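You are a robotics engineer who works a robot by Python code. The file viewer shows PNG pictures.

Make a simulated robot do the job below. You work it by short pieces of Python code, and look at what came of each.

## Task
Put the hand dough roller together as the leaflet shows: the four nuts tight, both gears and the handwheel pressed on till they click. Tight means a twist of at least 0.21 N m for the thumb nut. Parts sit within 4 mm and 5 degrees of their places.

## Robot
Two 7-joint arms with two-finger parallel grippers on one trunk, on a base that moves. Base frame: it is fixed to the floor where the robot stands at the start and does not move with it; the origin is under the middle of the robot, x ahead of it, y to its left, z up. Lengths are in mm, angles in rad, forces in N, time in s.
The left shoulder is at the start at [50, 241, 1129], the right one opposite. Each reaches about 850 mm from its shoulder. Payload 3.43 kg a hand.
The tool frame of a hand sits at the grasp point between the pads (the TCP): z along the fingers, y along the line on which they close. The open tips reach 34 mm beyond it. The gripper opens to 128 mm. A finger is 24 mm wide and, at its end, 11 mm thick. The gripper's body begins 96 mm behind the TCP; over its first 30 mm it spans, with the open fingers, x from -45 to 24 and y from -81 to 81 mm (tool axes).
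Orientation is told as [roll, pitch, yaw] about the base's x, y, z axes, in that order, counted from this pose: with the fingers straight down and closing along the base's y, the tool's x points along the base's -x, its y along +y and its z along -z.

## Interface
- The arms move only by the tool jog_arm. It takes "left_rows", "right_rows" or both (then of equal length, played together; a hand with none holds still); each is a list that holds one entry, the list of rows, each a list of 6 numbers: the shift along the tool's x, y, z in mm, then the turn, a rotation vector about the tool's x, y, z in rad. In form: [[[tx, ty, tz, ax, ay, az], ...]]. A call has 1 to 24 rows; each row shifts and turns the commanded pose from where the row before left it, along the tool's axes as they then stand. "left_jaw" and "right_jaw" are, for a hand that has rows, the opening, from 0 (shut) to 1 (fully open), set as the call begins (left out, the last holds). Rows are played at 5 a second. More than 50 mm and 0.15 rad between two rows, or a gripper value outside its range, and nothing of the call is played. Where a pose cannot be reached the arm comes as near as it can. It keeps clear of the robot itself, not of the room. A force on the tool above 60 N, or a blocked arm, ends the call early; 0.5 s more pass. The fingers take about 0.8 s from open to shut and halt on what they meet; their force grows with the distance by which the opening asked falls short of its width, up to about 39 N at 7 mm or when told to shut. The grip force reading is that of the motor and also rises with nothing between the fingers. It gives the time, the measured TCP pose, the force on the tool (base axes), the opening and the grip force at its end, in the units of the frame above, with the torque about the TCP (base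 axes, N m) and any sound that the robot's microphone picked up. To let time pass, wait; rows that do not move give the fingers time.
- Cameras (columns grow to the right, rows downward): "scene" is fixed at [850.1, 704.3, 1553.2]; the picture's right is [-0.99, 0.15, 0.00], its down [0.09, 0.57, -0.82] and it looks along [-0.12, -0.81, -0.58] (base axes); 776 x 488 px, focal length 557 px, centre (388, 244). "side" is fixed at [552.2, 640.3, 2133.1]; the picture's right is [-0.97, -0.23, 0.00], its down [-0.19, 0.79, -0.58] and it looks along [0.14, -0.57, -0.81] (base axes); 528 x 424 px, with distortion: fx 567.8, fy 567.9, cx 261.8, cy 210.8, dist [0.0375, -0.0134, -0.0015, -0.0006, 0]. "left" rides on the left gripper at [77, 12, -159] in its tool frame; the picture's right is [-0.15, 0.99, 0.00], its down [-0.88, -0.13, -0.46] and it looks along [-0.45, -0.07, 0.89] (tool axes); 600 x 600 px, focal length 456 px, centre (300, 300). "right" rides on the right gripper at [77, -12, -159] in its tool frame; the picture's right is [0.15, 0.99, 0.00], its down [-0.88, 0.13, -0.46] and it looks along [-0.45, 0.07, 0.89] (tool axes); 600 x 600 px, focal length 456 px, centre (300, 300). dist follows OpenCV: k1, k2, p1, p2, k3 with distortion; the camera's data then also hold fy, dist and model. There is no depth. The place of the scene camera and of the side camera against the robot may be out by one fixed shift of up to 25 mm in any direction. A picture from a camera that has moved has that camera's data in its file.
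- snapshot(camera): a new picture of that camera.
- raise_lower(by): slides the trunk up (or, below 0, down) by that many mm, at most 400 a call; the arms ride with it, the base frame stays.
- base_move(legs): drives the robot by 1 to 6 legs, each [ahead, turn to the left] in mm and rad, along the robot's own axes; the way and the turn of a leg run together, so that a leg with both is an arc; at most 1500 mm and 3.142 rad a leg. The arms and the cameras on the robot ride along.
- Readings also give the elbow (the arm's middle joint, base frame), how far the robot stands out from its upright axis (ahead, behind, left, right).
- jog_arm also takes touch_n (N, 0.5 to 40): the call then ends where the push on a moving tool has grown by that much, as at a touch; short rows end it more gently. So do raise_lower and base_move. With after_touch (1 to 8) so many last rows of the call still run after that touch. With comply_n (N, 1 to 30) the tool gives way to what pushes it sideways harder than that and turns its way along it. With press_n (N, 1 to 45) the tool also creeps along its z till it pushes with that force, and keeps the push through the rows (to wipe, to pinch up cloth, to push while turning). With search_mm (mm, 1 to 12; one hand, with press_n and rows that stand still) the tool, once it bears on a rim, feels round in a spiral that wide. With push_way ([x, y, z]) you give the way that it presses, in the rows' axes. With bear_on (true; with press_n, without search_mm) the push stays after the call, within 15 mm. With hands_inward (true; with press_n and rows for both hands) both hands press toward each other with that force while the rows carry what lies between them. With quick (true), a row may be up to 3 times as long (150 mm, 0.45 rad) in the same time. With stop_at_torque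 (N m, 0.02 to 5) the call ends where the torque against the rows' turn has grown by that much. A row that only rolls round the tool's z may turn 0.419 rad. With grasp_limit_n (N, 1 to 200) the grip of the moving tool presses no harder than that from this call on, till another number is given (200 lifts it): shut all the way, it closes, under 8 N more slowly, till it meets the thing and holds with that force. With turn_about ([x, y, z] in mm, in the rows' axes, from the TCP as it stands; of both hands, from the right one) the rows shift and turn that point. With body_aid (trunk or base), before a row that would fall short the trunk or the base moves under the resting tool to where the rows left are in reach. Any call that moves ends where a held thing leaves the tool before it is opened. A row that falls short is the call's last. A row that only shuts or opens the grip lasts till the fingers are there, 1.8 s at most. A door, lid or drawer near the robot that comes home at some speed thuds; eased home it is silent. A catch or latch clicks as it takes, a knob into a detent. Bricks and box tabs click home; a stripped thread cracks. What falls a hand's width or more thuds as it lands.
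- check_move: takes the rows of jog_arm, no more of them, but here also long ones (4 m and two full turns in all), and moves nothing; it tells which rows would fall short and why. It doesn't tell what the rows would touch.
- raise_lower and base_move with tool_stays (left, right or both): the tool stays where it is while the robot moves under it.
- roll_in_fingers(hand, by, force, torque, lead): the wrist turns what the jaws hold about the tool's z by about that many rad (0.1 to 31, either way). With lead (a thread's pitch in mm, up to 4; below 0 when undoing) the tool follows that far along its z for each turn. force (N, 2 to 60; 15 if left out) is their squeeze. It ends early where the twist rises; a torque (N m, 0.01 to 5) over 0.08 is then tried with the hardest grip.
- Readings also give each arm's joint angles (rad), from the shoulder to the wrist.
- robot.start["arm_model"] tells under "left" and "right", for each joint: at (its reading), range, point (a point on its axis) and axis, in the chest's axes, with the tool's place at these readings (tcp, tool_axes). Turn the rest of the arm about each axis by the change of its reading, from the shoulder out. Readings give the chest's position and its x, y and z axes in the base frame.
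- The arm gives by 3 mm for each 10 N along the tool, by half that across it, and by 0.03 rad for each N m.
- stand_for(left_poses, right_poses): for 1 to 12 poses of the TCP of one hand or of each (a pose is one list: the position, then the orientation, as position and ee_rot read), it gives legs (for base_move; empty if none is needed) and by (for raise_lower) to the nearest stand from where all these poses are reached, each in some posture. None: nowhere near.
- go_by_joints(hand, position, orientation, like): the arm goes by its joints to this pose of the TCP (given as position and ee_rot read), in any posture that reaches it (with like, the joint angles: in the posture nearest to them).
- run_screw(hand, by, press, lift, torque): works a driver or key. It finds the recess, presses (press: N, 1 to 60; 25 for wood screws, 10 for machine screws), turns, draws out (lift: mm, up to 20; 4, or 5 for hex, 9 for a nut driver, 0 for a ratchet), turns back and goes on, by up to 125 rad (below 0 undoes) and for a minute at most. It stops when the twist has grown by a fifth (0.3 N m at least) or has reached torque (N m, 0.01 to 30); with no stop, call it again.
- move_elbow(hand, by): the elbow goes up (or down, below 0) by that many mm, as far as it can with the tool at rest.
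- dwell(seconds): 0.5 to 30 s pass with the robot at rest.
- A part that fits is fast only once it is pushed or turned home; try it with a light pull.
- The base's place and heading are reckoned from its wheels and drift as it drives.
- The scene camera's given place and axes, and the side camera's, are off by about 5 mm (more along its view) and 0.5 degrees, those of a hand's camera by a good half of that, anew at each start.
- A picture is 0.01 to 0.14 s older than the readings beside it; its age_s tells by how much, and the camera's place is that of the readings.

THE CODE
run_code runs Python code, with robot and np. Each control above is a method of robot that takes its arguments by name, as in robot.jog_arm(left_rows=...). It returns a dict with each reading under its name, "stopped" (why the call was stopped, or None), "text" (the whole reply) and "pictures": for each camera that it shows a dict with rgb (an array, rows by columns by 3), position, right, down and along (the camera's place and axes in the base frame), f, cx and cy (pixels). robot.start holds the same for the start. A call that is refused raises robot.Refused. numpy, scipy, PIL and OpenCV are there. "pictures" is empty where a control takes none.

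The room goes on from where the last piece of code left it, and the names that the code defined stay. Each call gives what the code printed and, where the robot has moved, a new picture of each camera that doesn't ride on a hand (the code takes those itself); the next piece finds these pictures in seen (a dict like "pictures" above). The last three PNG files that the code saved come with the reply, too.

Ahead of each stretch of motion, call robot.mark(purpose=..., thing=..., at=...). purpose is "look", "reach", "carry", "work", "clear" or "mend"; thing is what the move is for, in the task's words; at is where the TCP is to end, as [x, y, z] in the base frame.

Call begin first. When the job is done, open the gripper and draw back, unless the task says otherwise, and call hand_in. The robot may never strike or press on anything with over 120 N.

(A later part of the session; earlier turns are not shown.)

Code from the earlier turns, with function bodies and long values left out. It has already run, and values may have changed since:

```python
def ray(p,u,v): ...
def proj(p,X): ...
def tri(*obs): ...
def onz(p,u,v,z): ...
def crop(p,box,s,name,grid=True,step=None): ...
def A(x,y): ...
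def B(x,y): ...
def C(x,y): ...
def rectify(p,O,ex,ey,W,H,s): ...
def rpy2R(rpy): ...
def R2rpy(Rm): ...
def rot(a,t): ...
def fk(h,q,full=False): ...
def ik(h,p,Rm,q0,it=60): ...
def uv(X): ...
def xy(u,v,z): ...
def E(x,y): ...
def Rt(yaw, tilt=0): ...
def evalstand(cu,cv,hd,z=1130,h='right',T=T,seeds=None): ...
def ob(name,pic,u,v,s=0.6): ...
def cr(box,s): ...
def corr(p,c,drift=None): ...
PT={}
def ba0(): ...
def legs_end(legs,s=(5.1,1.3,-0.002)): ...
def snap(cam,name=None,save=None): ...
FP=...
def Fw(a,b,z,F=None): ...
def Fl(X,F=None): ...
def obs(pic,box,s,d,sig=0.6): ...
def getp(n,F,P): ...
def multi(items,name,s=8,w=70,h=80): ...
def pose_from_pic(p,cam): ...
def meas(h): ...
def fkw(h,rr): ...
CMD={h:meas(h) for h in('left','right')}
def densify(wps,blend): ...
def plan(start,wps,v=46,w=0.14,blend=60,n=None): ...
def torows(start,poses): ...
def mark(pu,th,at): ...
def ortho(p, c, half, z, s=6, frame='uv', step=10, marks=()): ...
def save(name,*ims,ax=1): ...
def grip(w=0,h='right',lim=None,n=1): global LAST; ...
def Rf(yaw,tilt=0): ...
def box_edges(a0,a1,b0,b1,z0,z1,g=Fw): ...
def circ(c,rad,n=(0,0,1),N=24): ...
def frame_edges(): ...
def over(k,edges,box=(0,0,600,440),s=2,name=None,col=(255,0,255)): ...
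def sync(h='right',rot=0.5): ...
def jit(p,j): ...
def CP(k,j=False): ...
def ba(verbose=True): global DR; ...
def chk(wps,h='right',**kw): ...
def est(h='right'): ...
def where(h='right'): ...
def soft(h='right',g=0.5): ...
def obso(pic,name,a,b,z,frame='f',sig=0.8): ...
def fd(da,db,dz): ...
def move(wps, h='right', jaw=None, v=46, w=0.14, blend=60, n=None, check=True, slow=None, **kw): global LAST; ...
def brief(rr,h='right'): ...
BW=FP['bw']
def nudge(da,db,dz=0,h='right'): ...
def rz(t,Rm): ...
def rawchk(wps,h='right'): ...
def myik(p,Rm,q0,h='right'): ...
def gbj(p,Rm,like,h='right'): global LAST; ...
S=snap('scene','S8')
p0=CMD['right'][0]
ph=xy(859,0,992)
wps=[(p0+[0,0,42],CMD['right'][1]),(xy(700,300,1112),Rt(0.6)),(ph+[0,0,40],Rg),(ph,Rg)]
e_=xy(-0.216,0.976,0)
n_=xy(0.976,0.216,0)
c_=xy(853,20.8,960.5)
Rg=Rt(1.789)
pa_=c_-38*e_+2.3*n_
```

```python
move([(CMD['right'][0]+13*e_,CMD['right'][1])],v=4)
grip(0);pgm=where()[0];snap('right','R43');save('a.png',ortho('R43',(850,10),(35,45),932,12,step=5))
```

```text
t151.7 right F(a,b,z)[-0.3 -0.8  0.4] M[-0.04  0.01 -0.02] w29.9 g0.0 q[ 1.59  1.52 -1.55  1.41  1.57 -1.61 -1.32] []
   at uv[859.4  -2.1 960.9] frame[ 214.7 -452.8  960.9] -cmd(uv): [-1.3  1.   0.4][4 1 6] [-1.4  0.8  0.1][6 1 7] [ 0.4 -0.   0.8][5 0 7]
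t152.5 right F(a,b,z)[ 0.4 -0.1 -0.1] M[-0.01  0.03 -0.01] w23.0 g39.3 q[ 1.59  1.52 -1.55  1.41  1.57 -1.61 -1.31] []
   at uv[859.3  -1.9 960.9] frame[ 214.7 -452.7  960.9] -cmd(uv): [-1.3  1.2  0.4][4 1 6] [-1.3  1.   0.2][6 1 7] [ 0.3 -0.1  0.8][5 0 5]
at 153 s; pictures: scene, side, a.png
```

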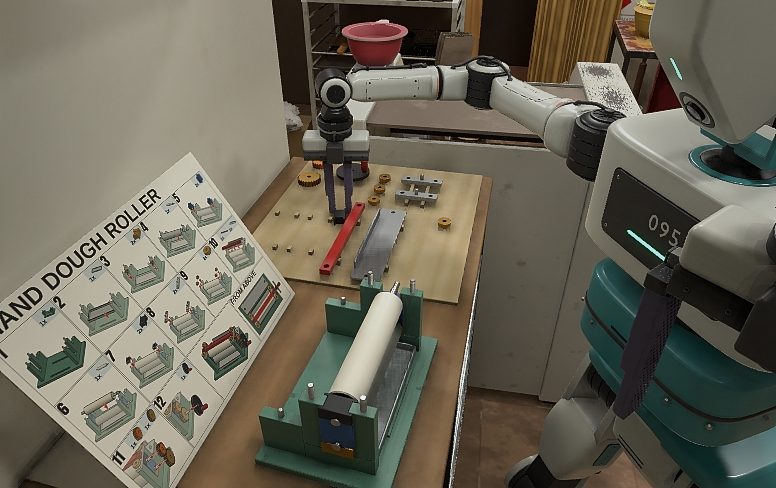

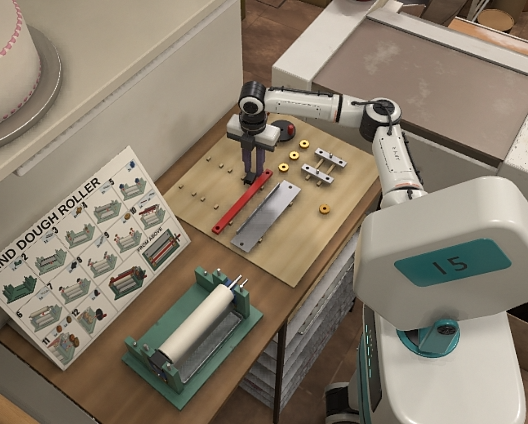

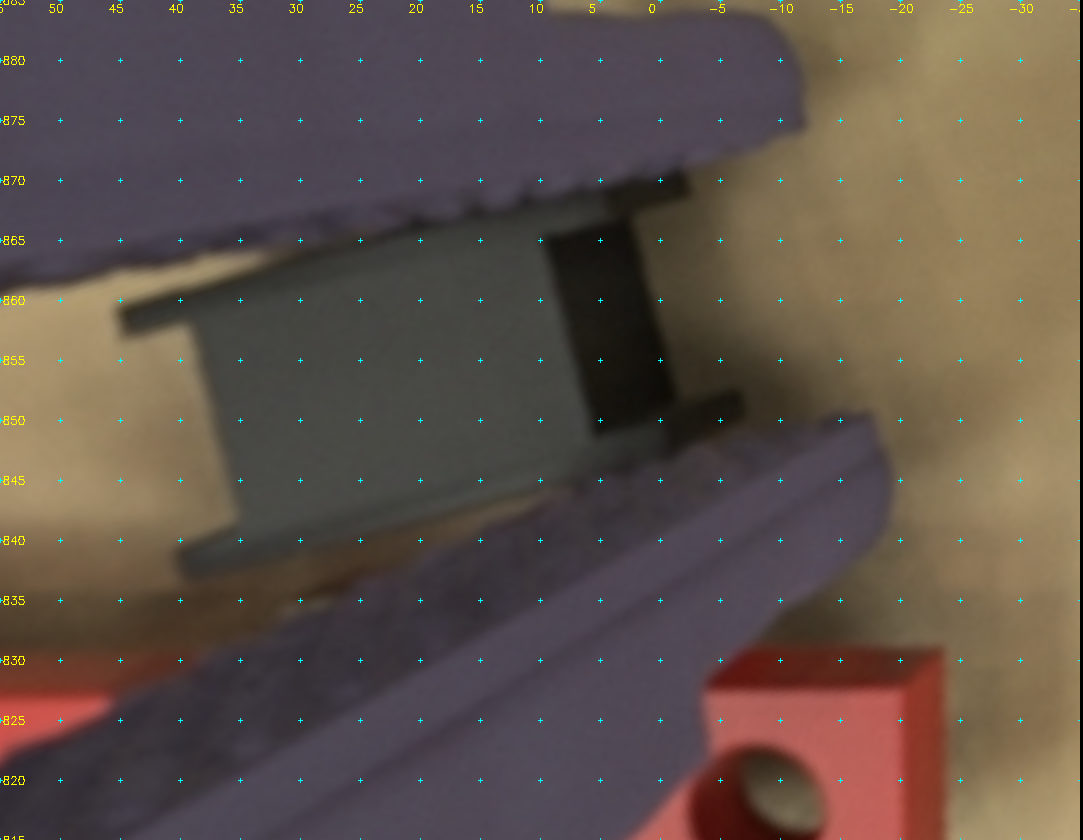

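```python
soft(g=0.6)
p0=CMD['right'][0];Rh=Rf(-0.025)
ph=Fw(-24.9,-BW-0.2,1087)
mark('carry','black block 2',Fw(-24.9,-BW,1068))
wps=[(p0+xy(1,-2,55),CMD['right'][1]),(Fw(-10,-BW-70,1125),Rh),(ph+[0,0,38],Rh),(ph,Rh)]
move(wps,blend=[25,45,14],slow=(14,7))
snap('right','R44')
save('a.png',ortho('R44',(-5,-BW),(55,35),FP['zp'],10,'f'));print(Fl(CP('R44')['position']))
```

```text
t157.1 right F(a,b,z)[ 0.2  0.4 -1.1] M[ 0.01 -0.   -0.01] w23.0 g38.4 q[ 1.92  0.8  -1.54  1.96  1.91 -1.74  1.85] []
   at uv[ 636.2  351.2 1084.6] frame[ -25.1 -110.6 1084.6] -cmd(uv): [-0.3 -0.4 -2.4][-2  0  0] [-0.8 -1.  -0.3][-1  2 -1] [ 1.2 -1.2 -0.9][-2  0 -2]
[-104.47436851 -116.38584599 1242.22379476]
at 157 s; pictures: scene, side, a.png
```

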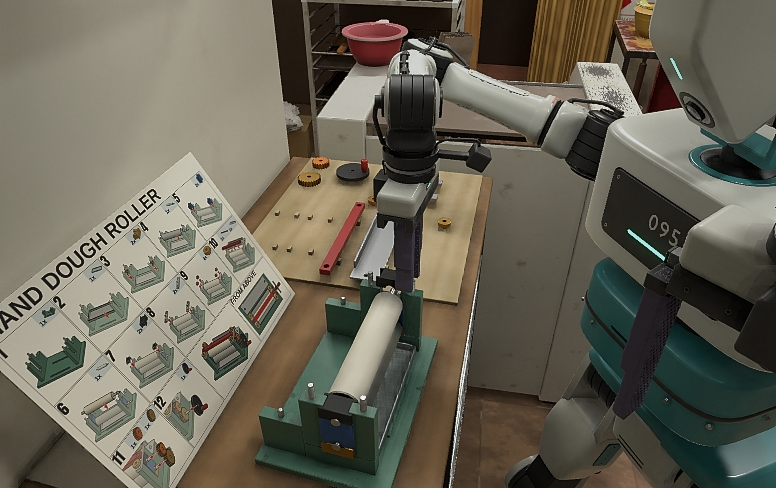

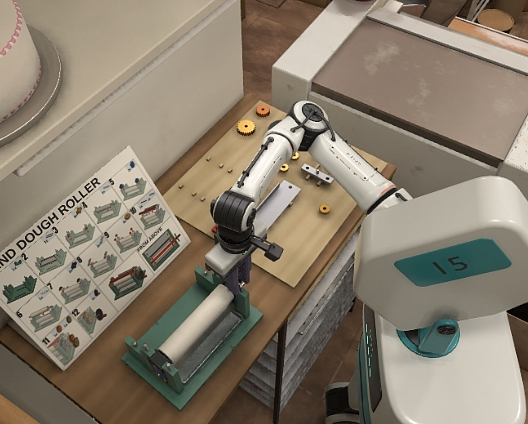

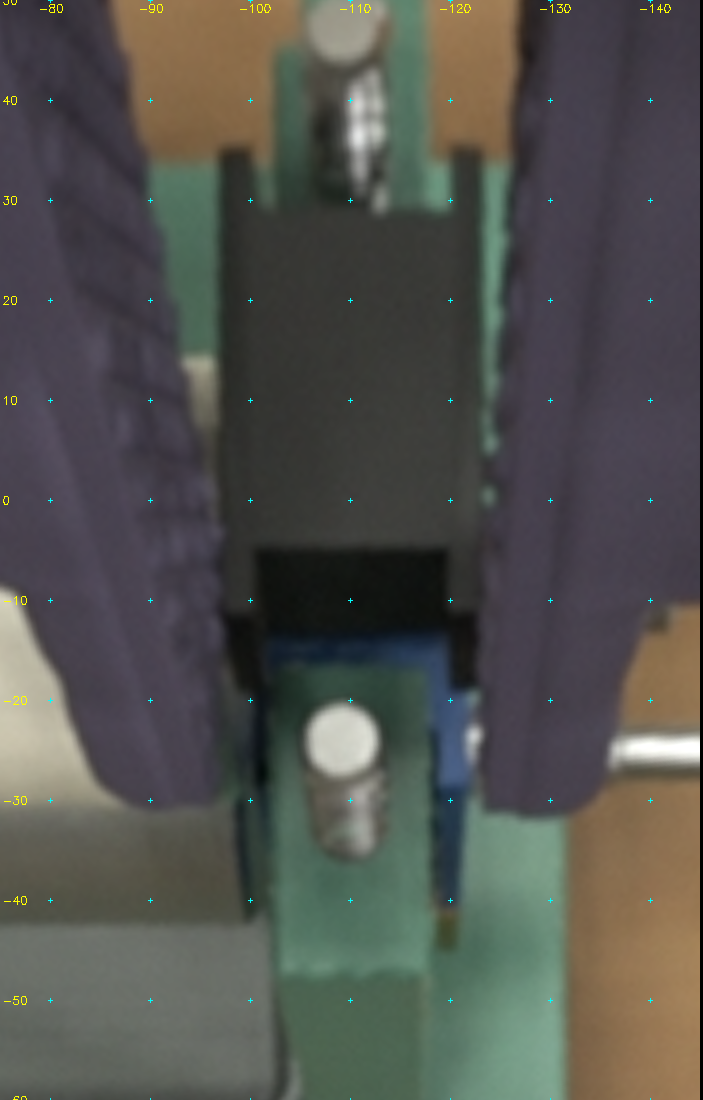

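```python
move([nudge(-0.3,0.4,-3),nudge(-0.3,0.4,-28)],v=3,blend=1.5,touch_n=3)
snap('right','R45')
save('a.png',ortho('R45',(-5,-BW),(55,35),FP['zp'],10,'f'))
```

```text
t158.9 right F(a,b,z)[ 2.5  1.3 -0.4] M[ 0.01 -0.11 -0.02] w23.0 g38.6 q[ 1.9   0.8  -1.54  1.98  1.88 -1.72  1.86] ["stopped in row 6 (right hand): the force on the tool changed by as much as was asked; the commanded pose now lies on the row's line, as far along as the tool go"]
   at uv[ 637.8  352.3 1073.7] frame[ -23.6 -109.5 1073.7] -cmd(uv): [1.6 0.2 0. ][-4 -6 -2] [ 0.2 -1.   1.6][ 0 -8 -3] [ 1.2 -0.3  1.5][-1 -8 -1]
at 159 s; pictures: scene, side, a.png
```

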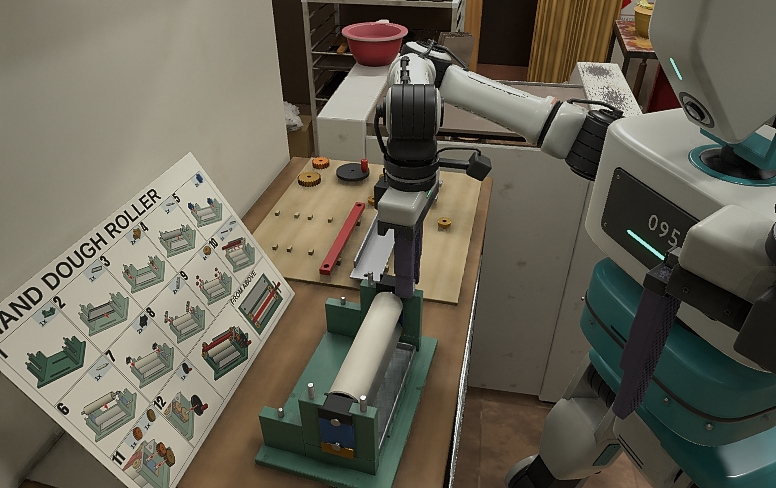

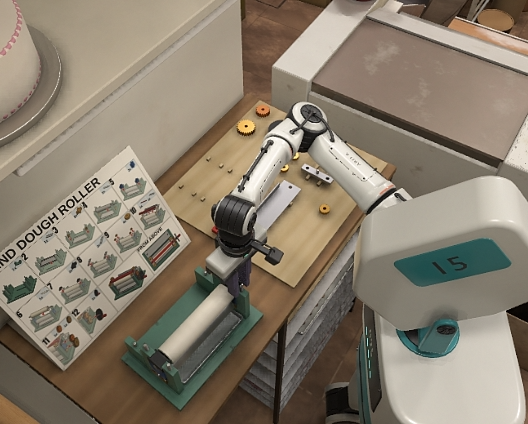

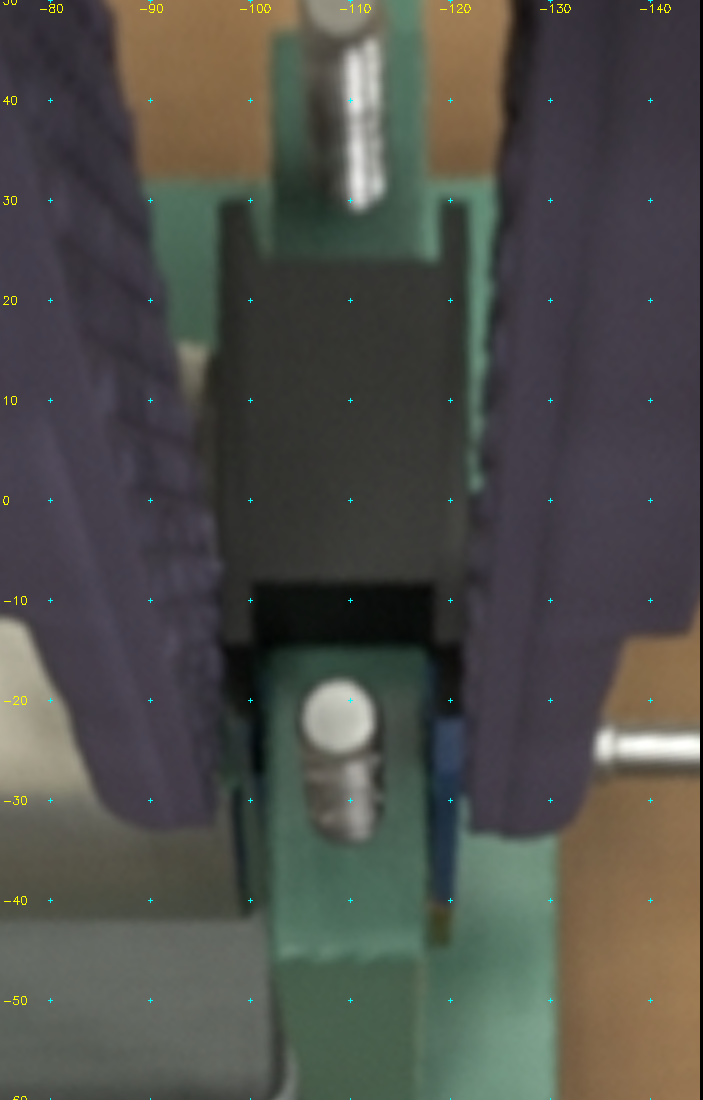

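```python
move([nudge(1.0,0.3,-2),nudge(1.0,0.3,-16)],v=3,blend=1,touch_n=4.5)
```

```text
t160.5 right F(a,b,z)[ 0.7 -0.   0.4] M[-0.01 -0.    0.01] w23.0 g39.4 q[ 1.89  0.8  -1.55  1.98  1.87 -1.71  1.86] ["stopped in row 6 (right hand): the force on the tool changed by as much as was asked; the commanded pose now lies on the row's line, as far along as the tool go"]
   at uv[ 637.9  352.2 1069.9] frame[ -23.5 -109.6 1069.9] -cmd(uv): [ 0.7 -0.2  0. ][ 0 -2 -1] [ 0.8 -1.8  0.4][ 0 -2 -2] [ 1.  -1.1 -0.7][-2 -2 -2]
at 161 s; pictures: scene, side
```

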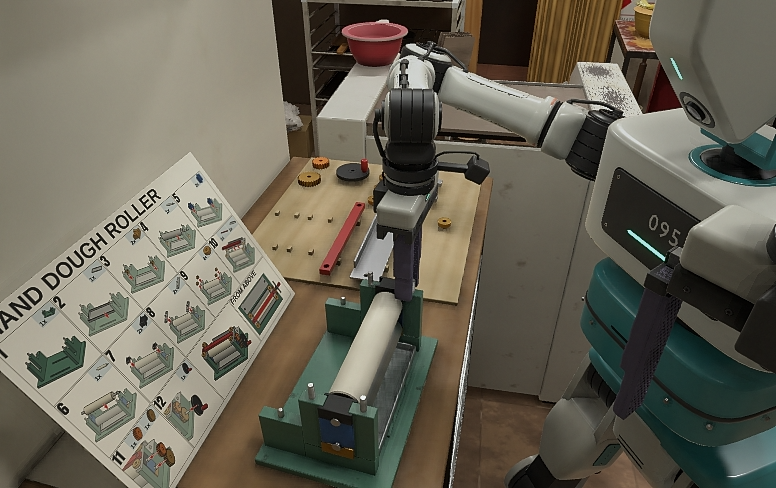

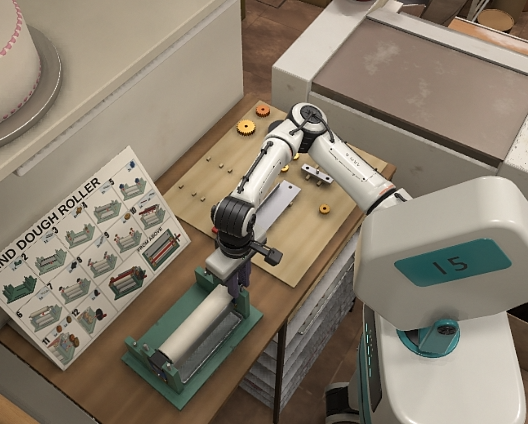

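```python
mark('clear','black block 2',Fw(-24,-BW,1110))
move([nudge(0,0,1.5)],n=2,jaw=34)
snap('right','R46')
save('b.png',ortho('R46',(-5,-BW),(55,35),FP['zp'],10,'f'))
ba()
for k in ('capA1','capA2','capB1','capB2','nut1','nut2','nut3','nut4','red1','red2','plate1','plate2','gearO','gearY','wheel','boardc1'): print(k,uv(PT[k]).round(1))
```

```text
t161.5 right F(a,b,z)[-0.2  0.5  0.4] M[-0.01 -0.02  0.  ] w34.0 g0.1 q[ 1.89  0.81 -1.55  1.98  1.87 -1.71  1.86] []
   at uv[ 638.4  352.2 1070.3] frame[ -23.  -109.5 1070.3] -cmd(uv): [ 1.2 -0.1 -1.1][ 0 -2 -1] [ 0.7 -1.7 -0.5][ 0 -2 -2] [ 1.6 -1.3 -1.6][-2 -3 -1]
right [ 3.7882 -1.9592  0.9129 -0.003  -0.0093 -0.0033] drift [-0.5084 -3.7351  0.0114] rms 0.54
{'x': 790.0, 'y': 179.6, 'psi': -0.4292, 'zb': 920.8, 'bw': 110.1, 'tw': 7.6, 'sa': 15.9, 'pa': 46.5, 'zp': 1034.0, 'zs': 951.9, 'zsh': 982.9, 'ae': 105.9, 'st': 32.0, 'zst': 1055.8, 'ap': 77.8, 'zpin': 994.6, 'af': -69.6, 'ab': 108.9, 'bl': 139.6, 'ra': 46.3, 'rb': 59.6, 'zr': 925.7}
  out ('=st,bw,zst', 'R1') [2.2 1.1]
  out ('=pa,bw-tw,zsh', 'R1') [ 2.  -2.3]
{'R24': [-0.0, -0.1, -0.1], 'R28': [1.2, 0.0, 0.2], 'R32': [-0.1, -0.1, -0.1], 'R36': [-0.4, 0.5, -0.2], 'R41': [0.0, -0.3, 0.1]}
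capA1 [ 745.5 -163.1  936.1]
capA2 [ 681.6 -164.1  936.9]
capB1 [744.8 -93.1 935.9]
capB2 [680.7 -94.1 936.2]
nut1 [ 803.2 -167.7  931.3]
nut2 [ 803.  -115.4  929.7]
nut3 [802.3 -62.4 929.6]
nut4 [635.2  -9.3 929.7]
red1 [821.8 -12.1 939.6]
red2 [818.5 208.3 940.4]
plate1 [746.7 -13.3 931.8]
plate2 [743.6 206.2 930.6]
gearO [ 980.4 -210.4  929.1]
gearY [ 979.4 -126.6  928.3]
wheel [ 884.2 -171.5  933.9]
boardc1 [ 581.7 -254.9  914.5]
at 162 s; pictures: scene, side, b.png
```

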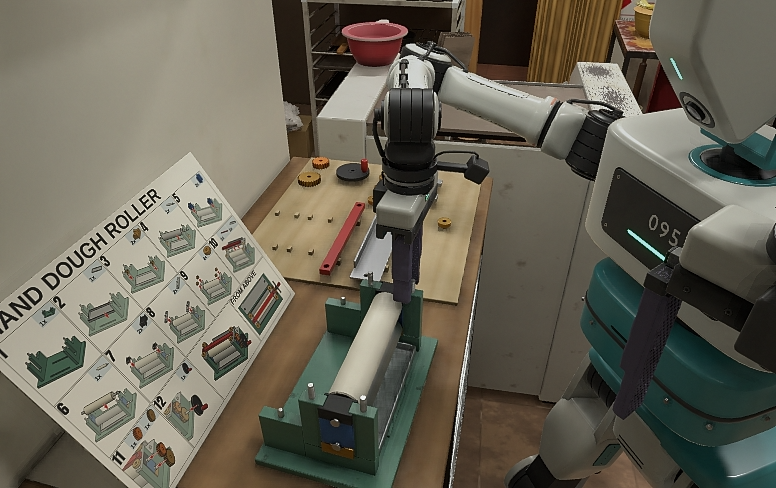

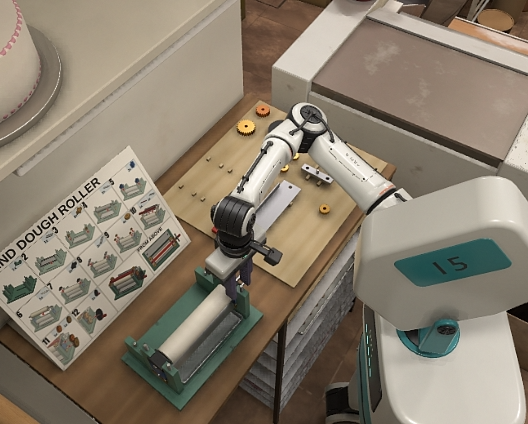

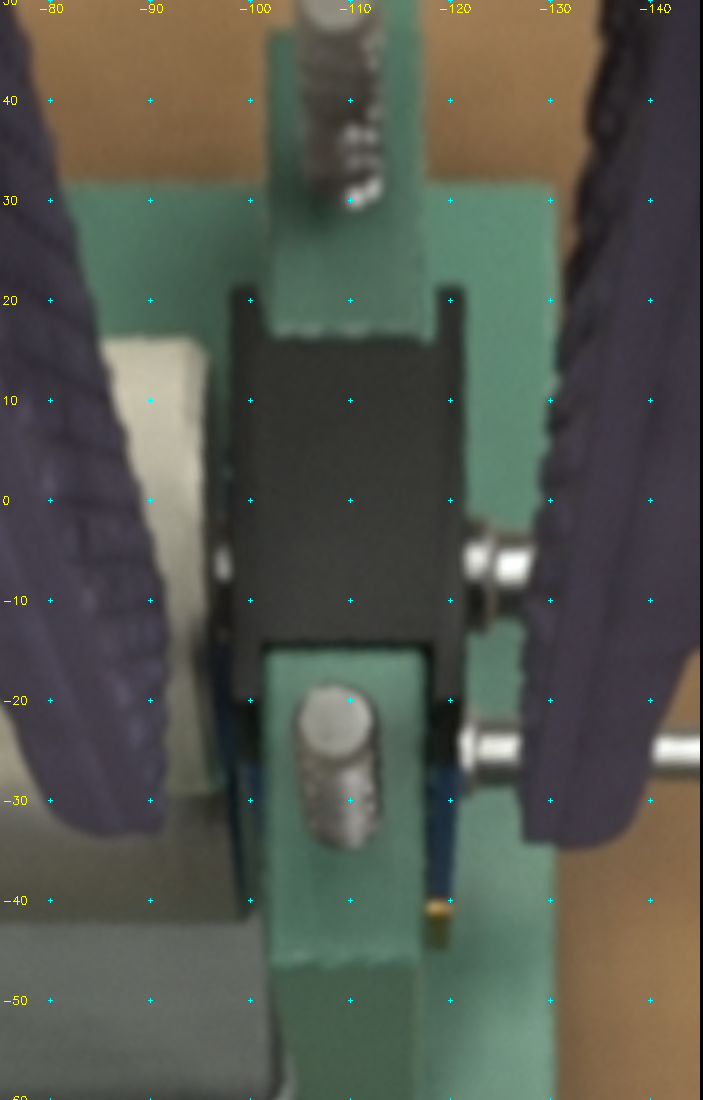

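```python
soft(g=0.5)
p0=CMD['right'][0]
Rg=Rt(0.0156);ph=xy(712.8,-93.6,1003)
mark('reach','cap 1',xy(712.8,-93.6,964))
wps=[(p0+[0,0,42],CMD['right'][1]),(xy(670,270,1105),Rt(0)),(xy(710,90,1040),Rt(0)),(ph+[0,0,25],Rg),(ph,Rg)]
move(wps,blend=[16,40,80,22])
snap('right','R47','b.png');save('a.png',ortho('R47',(713,-94),(55,40),936,10))
```

```text
t164.7 right F(a,b,z)[0.7 0.2 0.3] M[-0.03 -0.    0.03] w34.0 g0.0 q[ 1.48  2.07 -1.34  1.88  1.66 -1.7   0.39] []
   at uv[ 710.9  -93.7 1001.8] frame[  71.  -551.4 1001.8] -cmd(uv): [-1.9 -0.1 -1.2][-2  3  2] [-2.7  0.5  0.2][0 2 2] [-1.2 -1.5 -1.2][0 3 1]
at 165 s; pictures: scene, side, b.png, a.png
```

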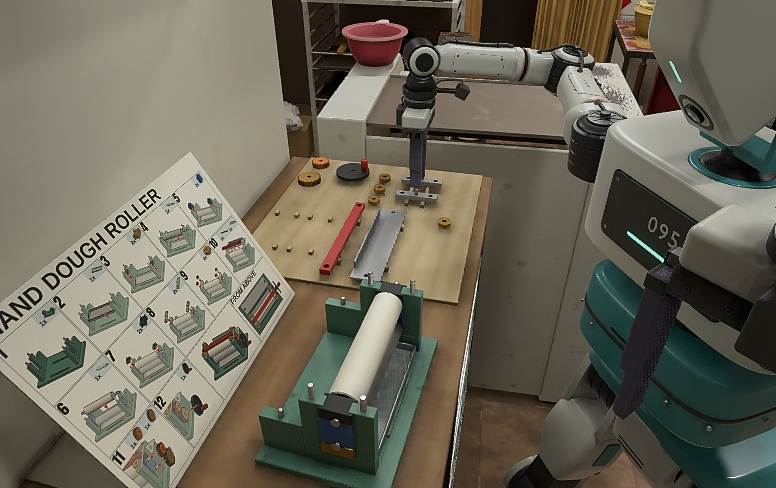

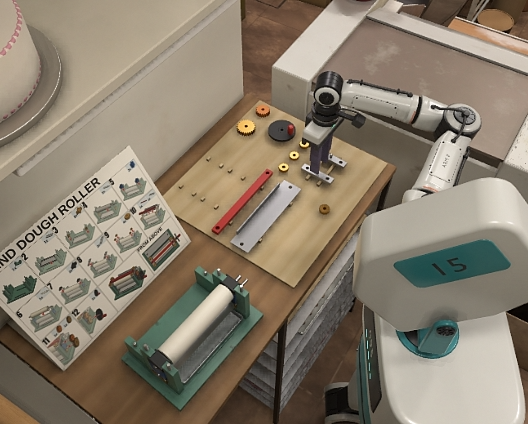

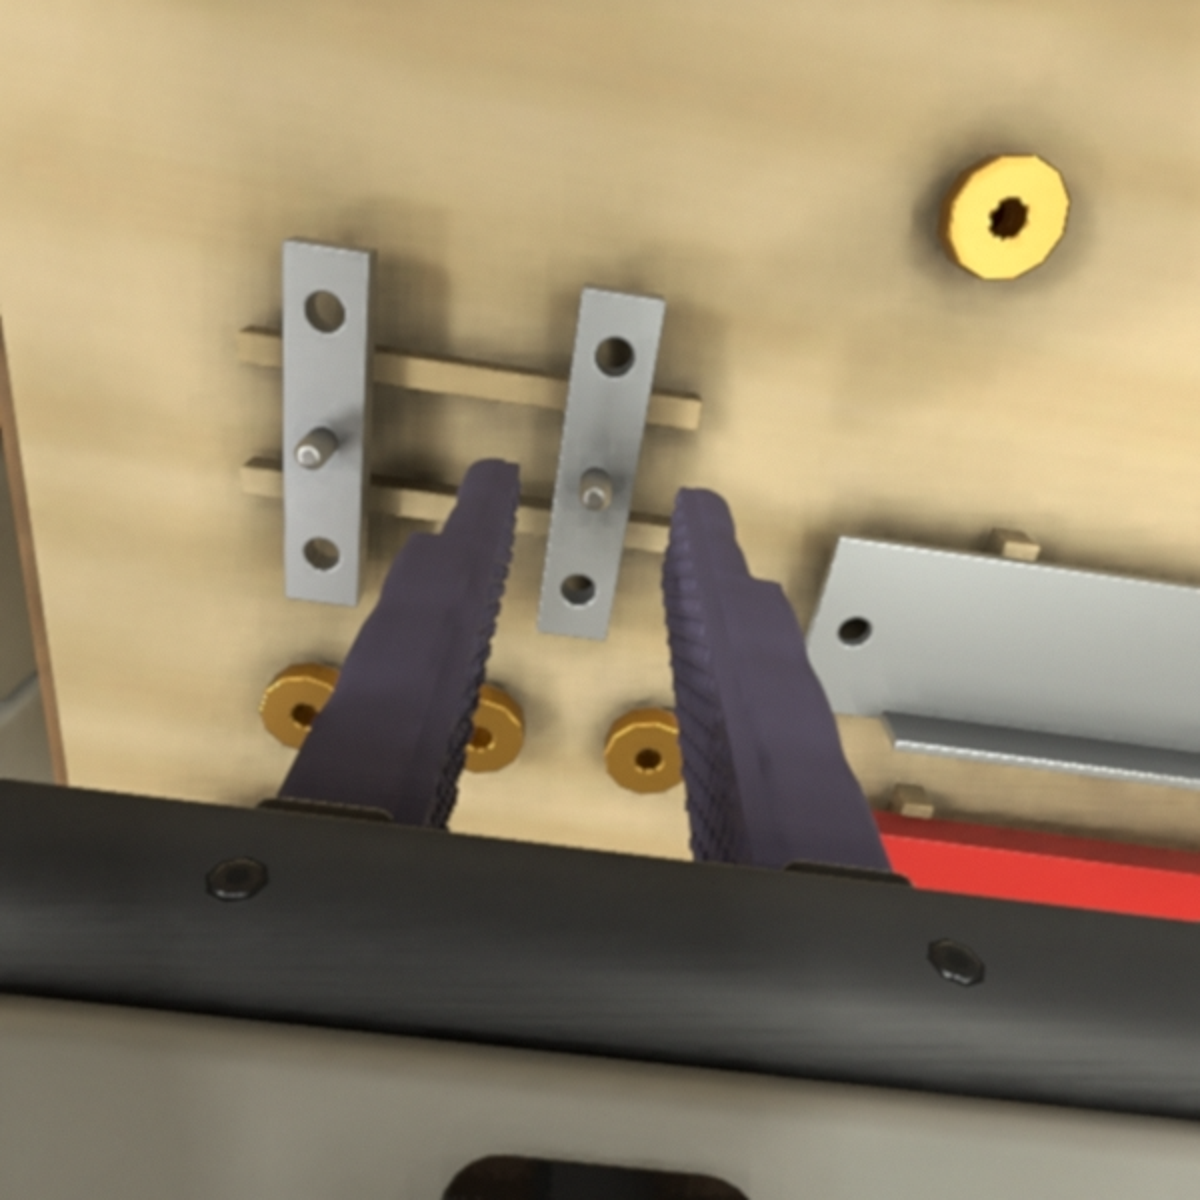

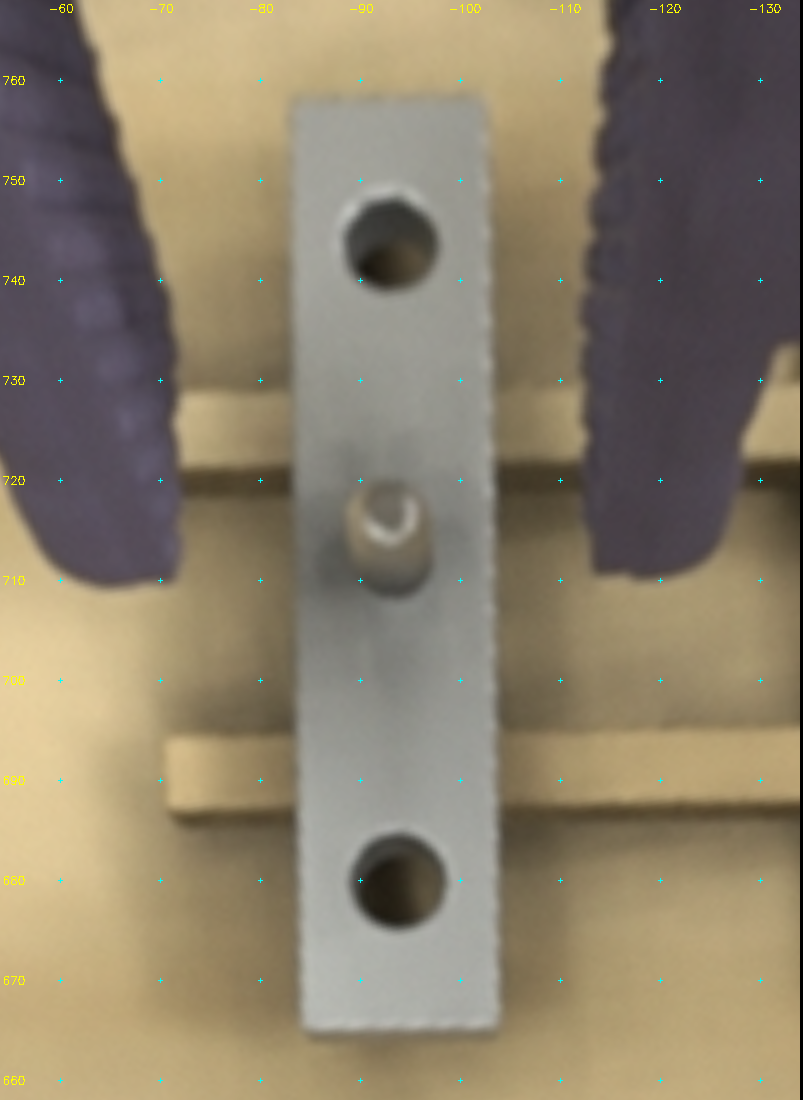

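```python
obs('R47',(0,0),2,{'capA2':(324,311),'capA1':(321,553),'capB2':(615,356),'capB1':(578,589),'nut4':(1009,217),'nut3':(648,759),'plate1':(855,631)},0.7)
soft(g=0.8)
Rg=Rt(0.011);pg=xy(711.8,-93.35,964.3)
move([(pg+[0,0,22],Rg),(pg,Rg)],v=11,blend=8)
grip(0);pgm=where()[0];snap('right','R48')
soft(g=0.4)
ph=Fw(0,BW,1098)
mark('carry','cap 1',Fw(0,BW,1072))
wps=[(pg+xy(0,2,55),Rg),(xy(715,90,1035),Rt(0)),(xy(680,270,1125),Rf(0)),(Fw(0,BW,1125),Rf(0)),(ph,Rf(0))]
move(wps,blend=[28,80,60,12],slow=(12,6))
snap('right','R49')
pz=meas('right')[0][2]
save('a.png',ortho('R48',(712,-94),(55,22),936,10),ortho('R49',(-5,BW),(55,22),pz-(pgm[2]-936),10,'f'),ortho('R49',(-5,BW),(55,22),FP['zst'],10,'f'));print(Fl(CP('R49')['position']))
over('R49',frame_edges(),(150,60,450,420),3.4,'b.png');
```

```text
t166.2 right F(a,b,z)[-0.  -0.9  0. ] M[ 0.01  0.02 -0.01] w34.0 g0.2 q[ 1.46  2.07 -1.46  1.89  1.63 -1.57  0.4 ] []
   at uv[712.9 -94.2 962. ] frame[  73.  -551.8  962. ] -cmd(uv): [ 1.1 -0.8 -2.3][-1  2 -1] [ 1.2 -1.6 -0.1][ 1  2 -1] [ 2.2  0.1 -2. ][0 2 1]
t167.0 right F(a,b,z)[ 0.4 -0.1  0.3] M[ 0.01 -0.02 -0.01] w18.7 g39.2 q[ 1.46  2.08 -1.46  1.89  1.63 -1.57  0.4 ] []
   at uv[712.7 -94.2 962. ] frame[  72.8 -551.8  962. ] -cmd(uv): [ 0.9 -0.8 -2.3][-1  1 -1] [ 1.1 -1.6 -0.1][ 1  2 -1] [ 1.8 -0.6 -1.9][ 0  2 -1]
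t171.3 right F(a,b,z)[ 1.1 -0.5 -0.4] M[ 0.    0.02 -0.01] w18.7 g39.2 q[ 1.88  0.06 -1.6   0.94  1.83 -1.74  1.54] []
   at uv[ 673.4  570.  1097.3] frame[   1.5  109.7 1097.3] -cmd(uv): [ 1.5 -0.3 -0.7][ 3  2 -4] [ 1.6 -1.7  0. ][ 3  0 -5] [ 1.4 -1.9 -0.2][ 4  1 -4]
[ -77.13012246  101.72113758 1255.21109623]
at 171 s; pictures: scene, side, a.png, b.png
```

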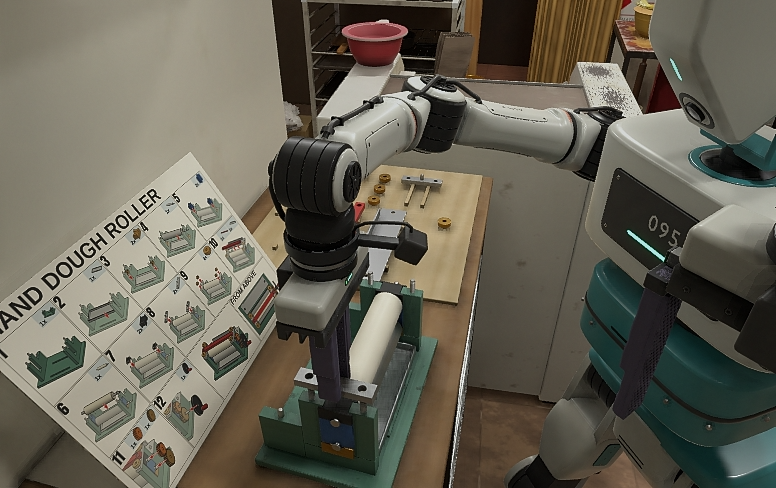

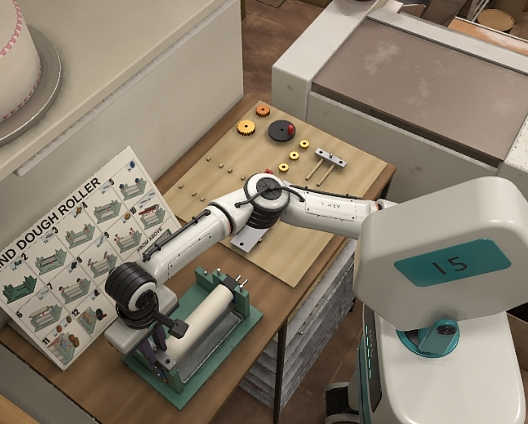

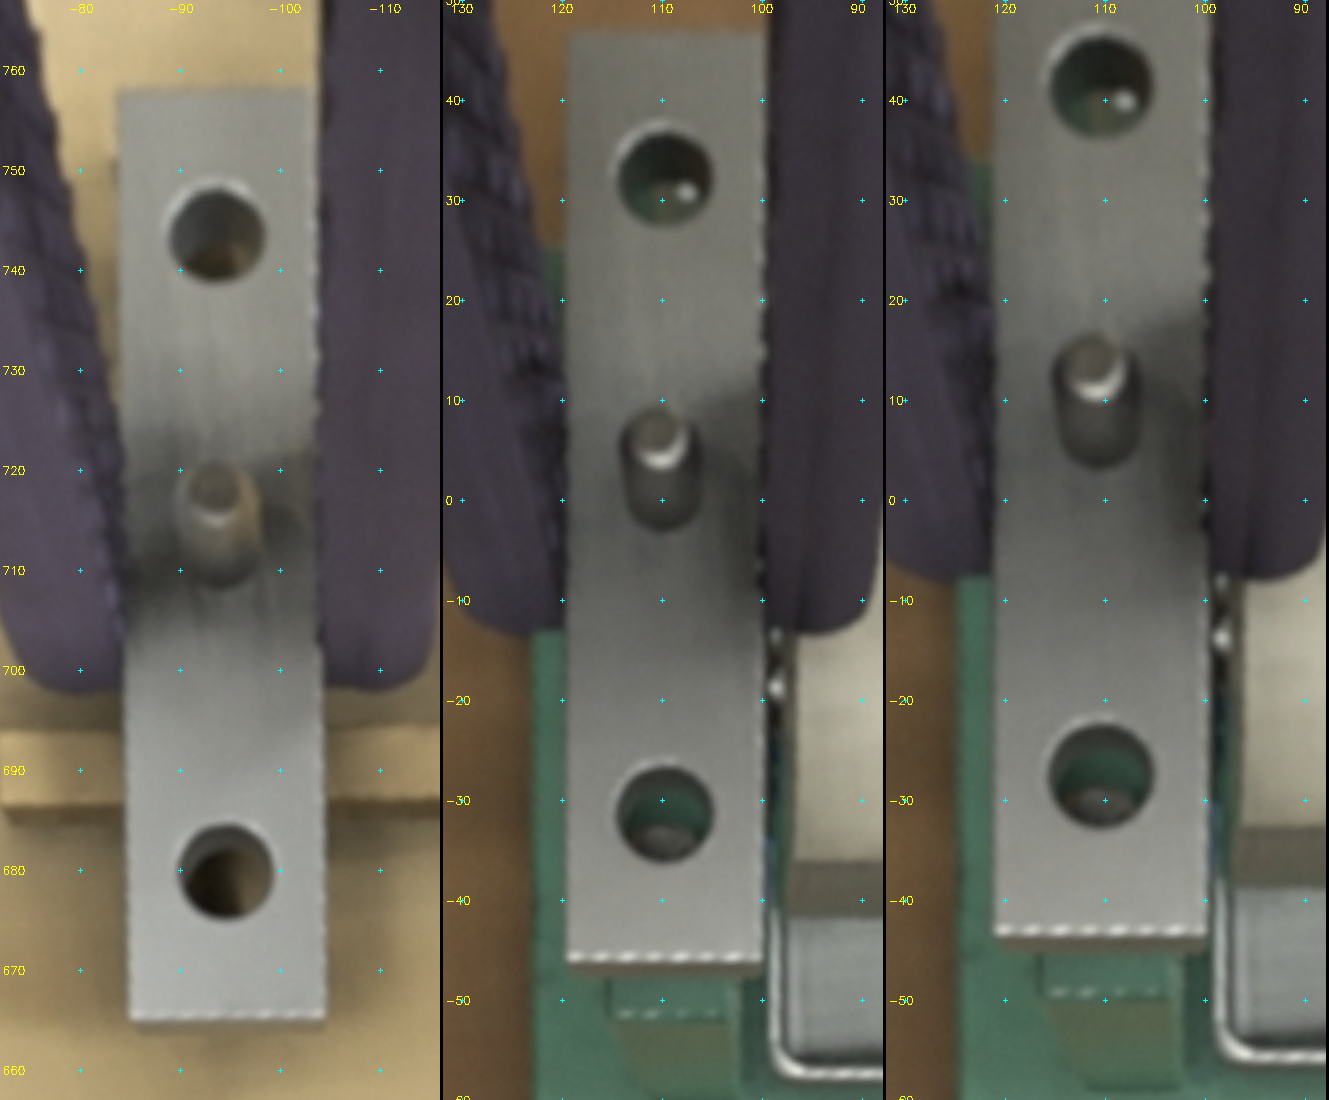

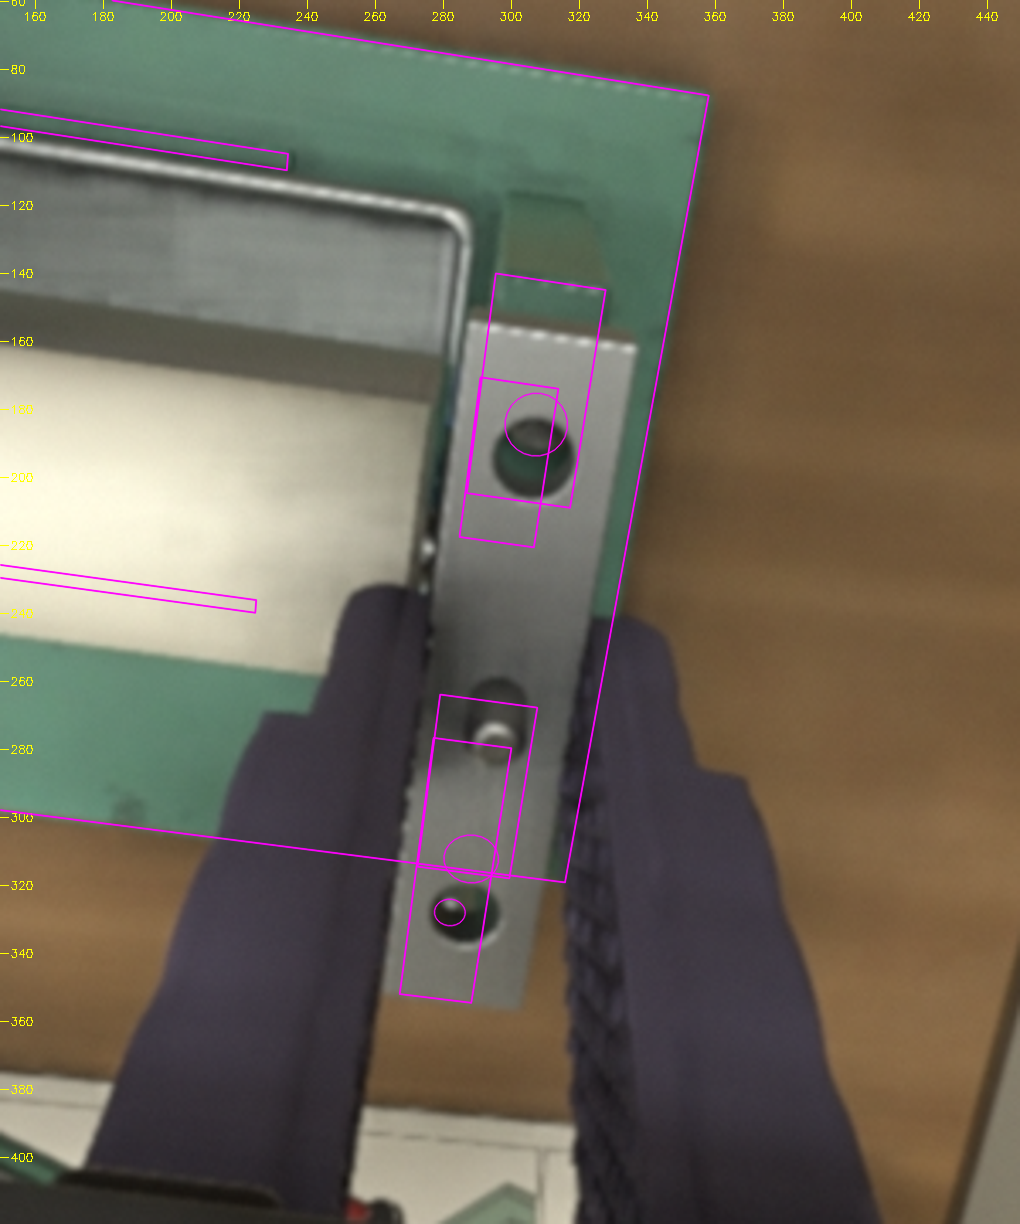

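```python
move([nudge(-0.5,0.5,-2.5),nudge(-0.5,0.5,-33)],v=4,blend=1.2,touch_n=6)
snap('right','R50');over('R50',frame_edges(),(150,60,450,420),3.4,'b.png');
```

```text
t173.9 right F(a,b,z)[0.  0.4 0.3] M[0.01 0.   0.  ] w18.7 g39.1 q[ 1.83  0.08 -1.6   0.99  1.8  -1.7   1.56] ["stopped in row 10 (right hand): the force on the tool changed by as much as was asked; the commanded pose now lies on the row's line, as far along as the tool g"]
   at uv[ 671.9  570.8 1072.6] frame[   0.   110.4 1072.6] -cmd(uv): [ 0.5 -0.   0. ][ 2  2 -3] [1.5 0.8 0.7][ 3  1 -1] [ 0.7 -1.3  0.8][ 3  1 -2]
at 174 s; pictures: scene, side, b.png
```

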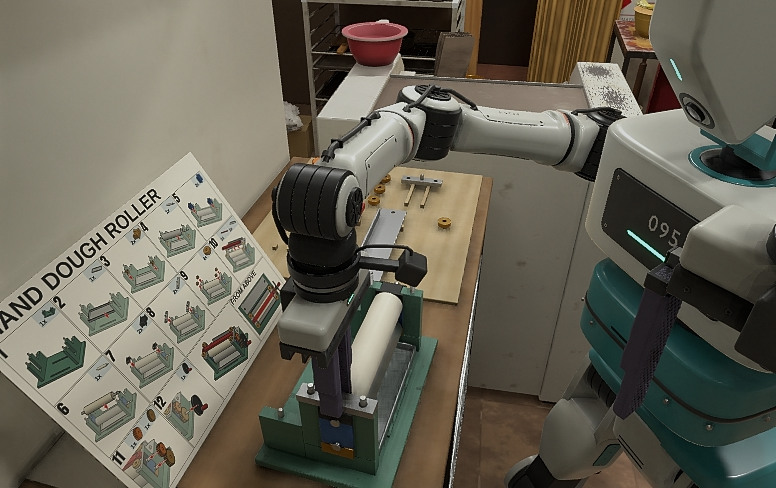

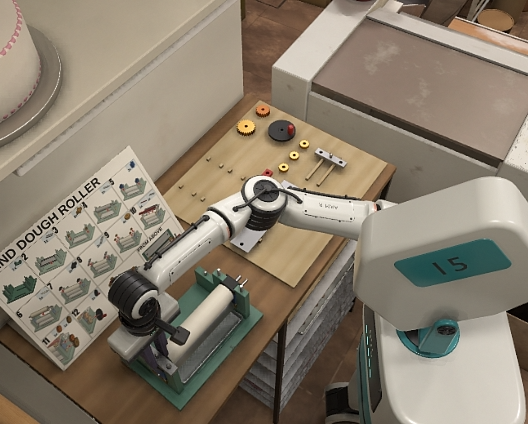

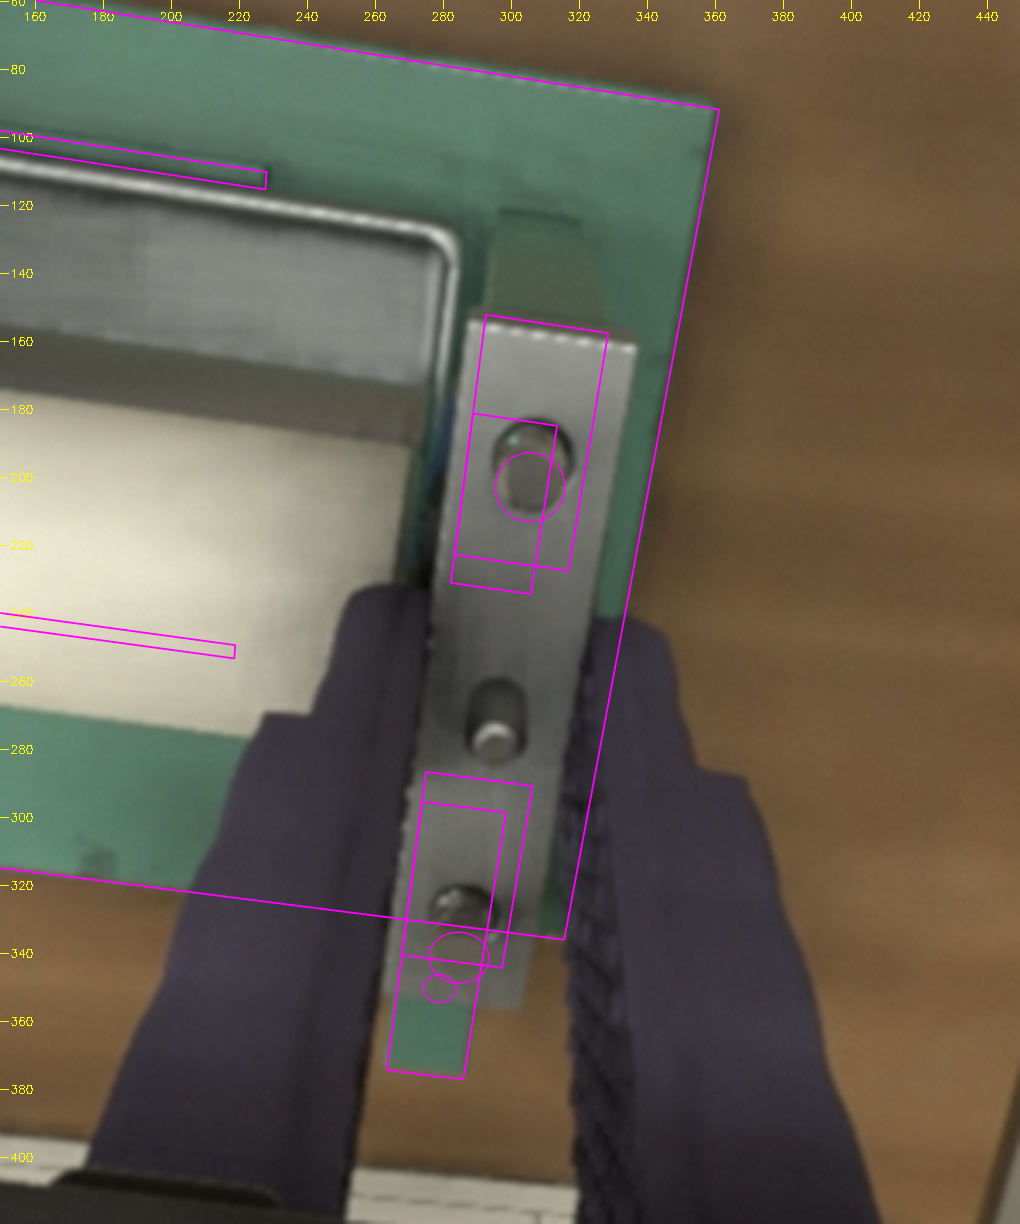

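```python
soft(g=0.4)
mark('clear','cap 1',Fw(0,BW,1115))
move([nudge(0,0,1.2)],n=2,jaw=34)
p0=CMD['right'][0]
Rg=Rt(0.0156);ph=xy(713.3,-163.6,1003)
mark('reach','cap 2',xy(713.3,-163.6,964))
wps=[(p0+[0,0,44],CMD['right'][1]),(xy(670,270,1112),Rt(0)),(xy(710,80,1040),Rt(0)),(ph+[0,0,25],Rg),(ph,Rg)]
move(wps,blend=[16,40,80,22])
snap('right','R51');save('a.png',ortho('R51',(713,-164),(55,40),936,10))
```

```text
t175.0 right F(a,b,z)[-0.4  0.   0.1] M[0.01 0.   0.01] w34.0 g0.0 q[ 1.83  0.08 -1.6   0.99  1.8  -1.7   1.56] []
   at uv[ 672.4  568.9 1074.2] frame[   0.6  108.5 1074.2] -cmd(uv): [ 0.6 -2.2  0.3][ 3  1 -3] [ 0.8 -1.8  0.7][2 1 0] [ 0.1 -2.4  0.2][ 2  1 -1]
t179.5 right F(a,b,z)[ 0.2 -0.1  0.1] M[-0.01 -0.02  0.02] w34.0 g0.1 q[ 1.44  2.12 -1.36  1.69  1.65 -1.67  0.15] []
   at uv[ 717.1 -163.7 1001.4] frame[  80.6 -621.  1001.4] -cmd(uv): [ 3.8 -0.1 -1.6][ 1 -4  5] [ 2.5  0.1 -1.9][ 2 -3  7] [ 2.3 -0.9 -1.4][ 2 -3  5]
at 179 s; pictures: scene, side, a.png
```

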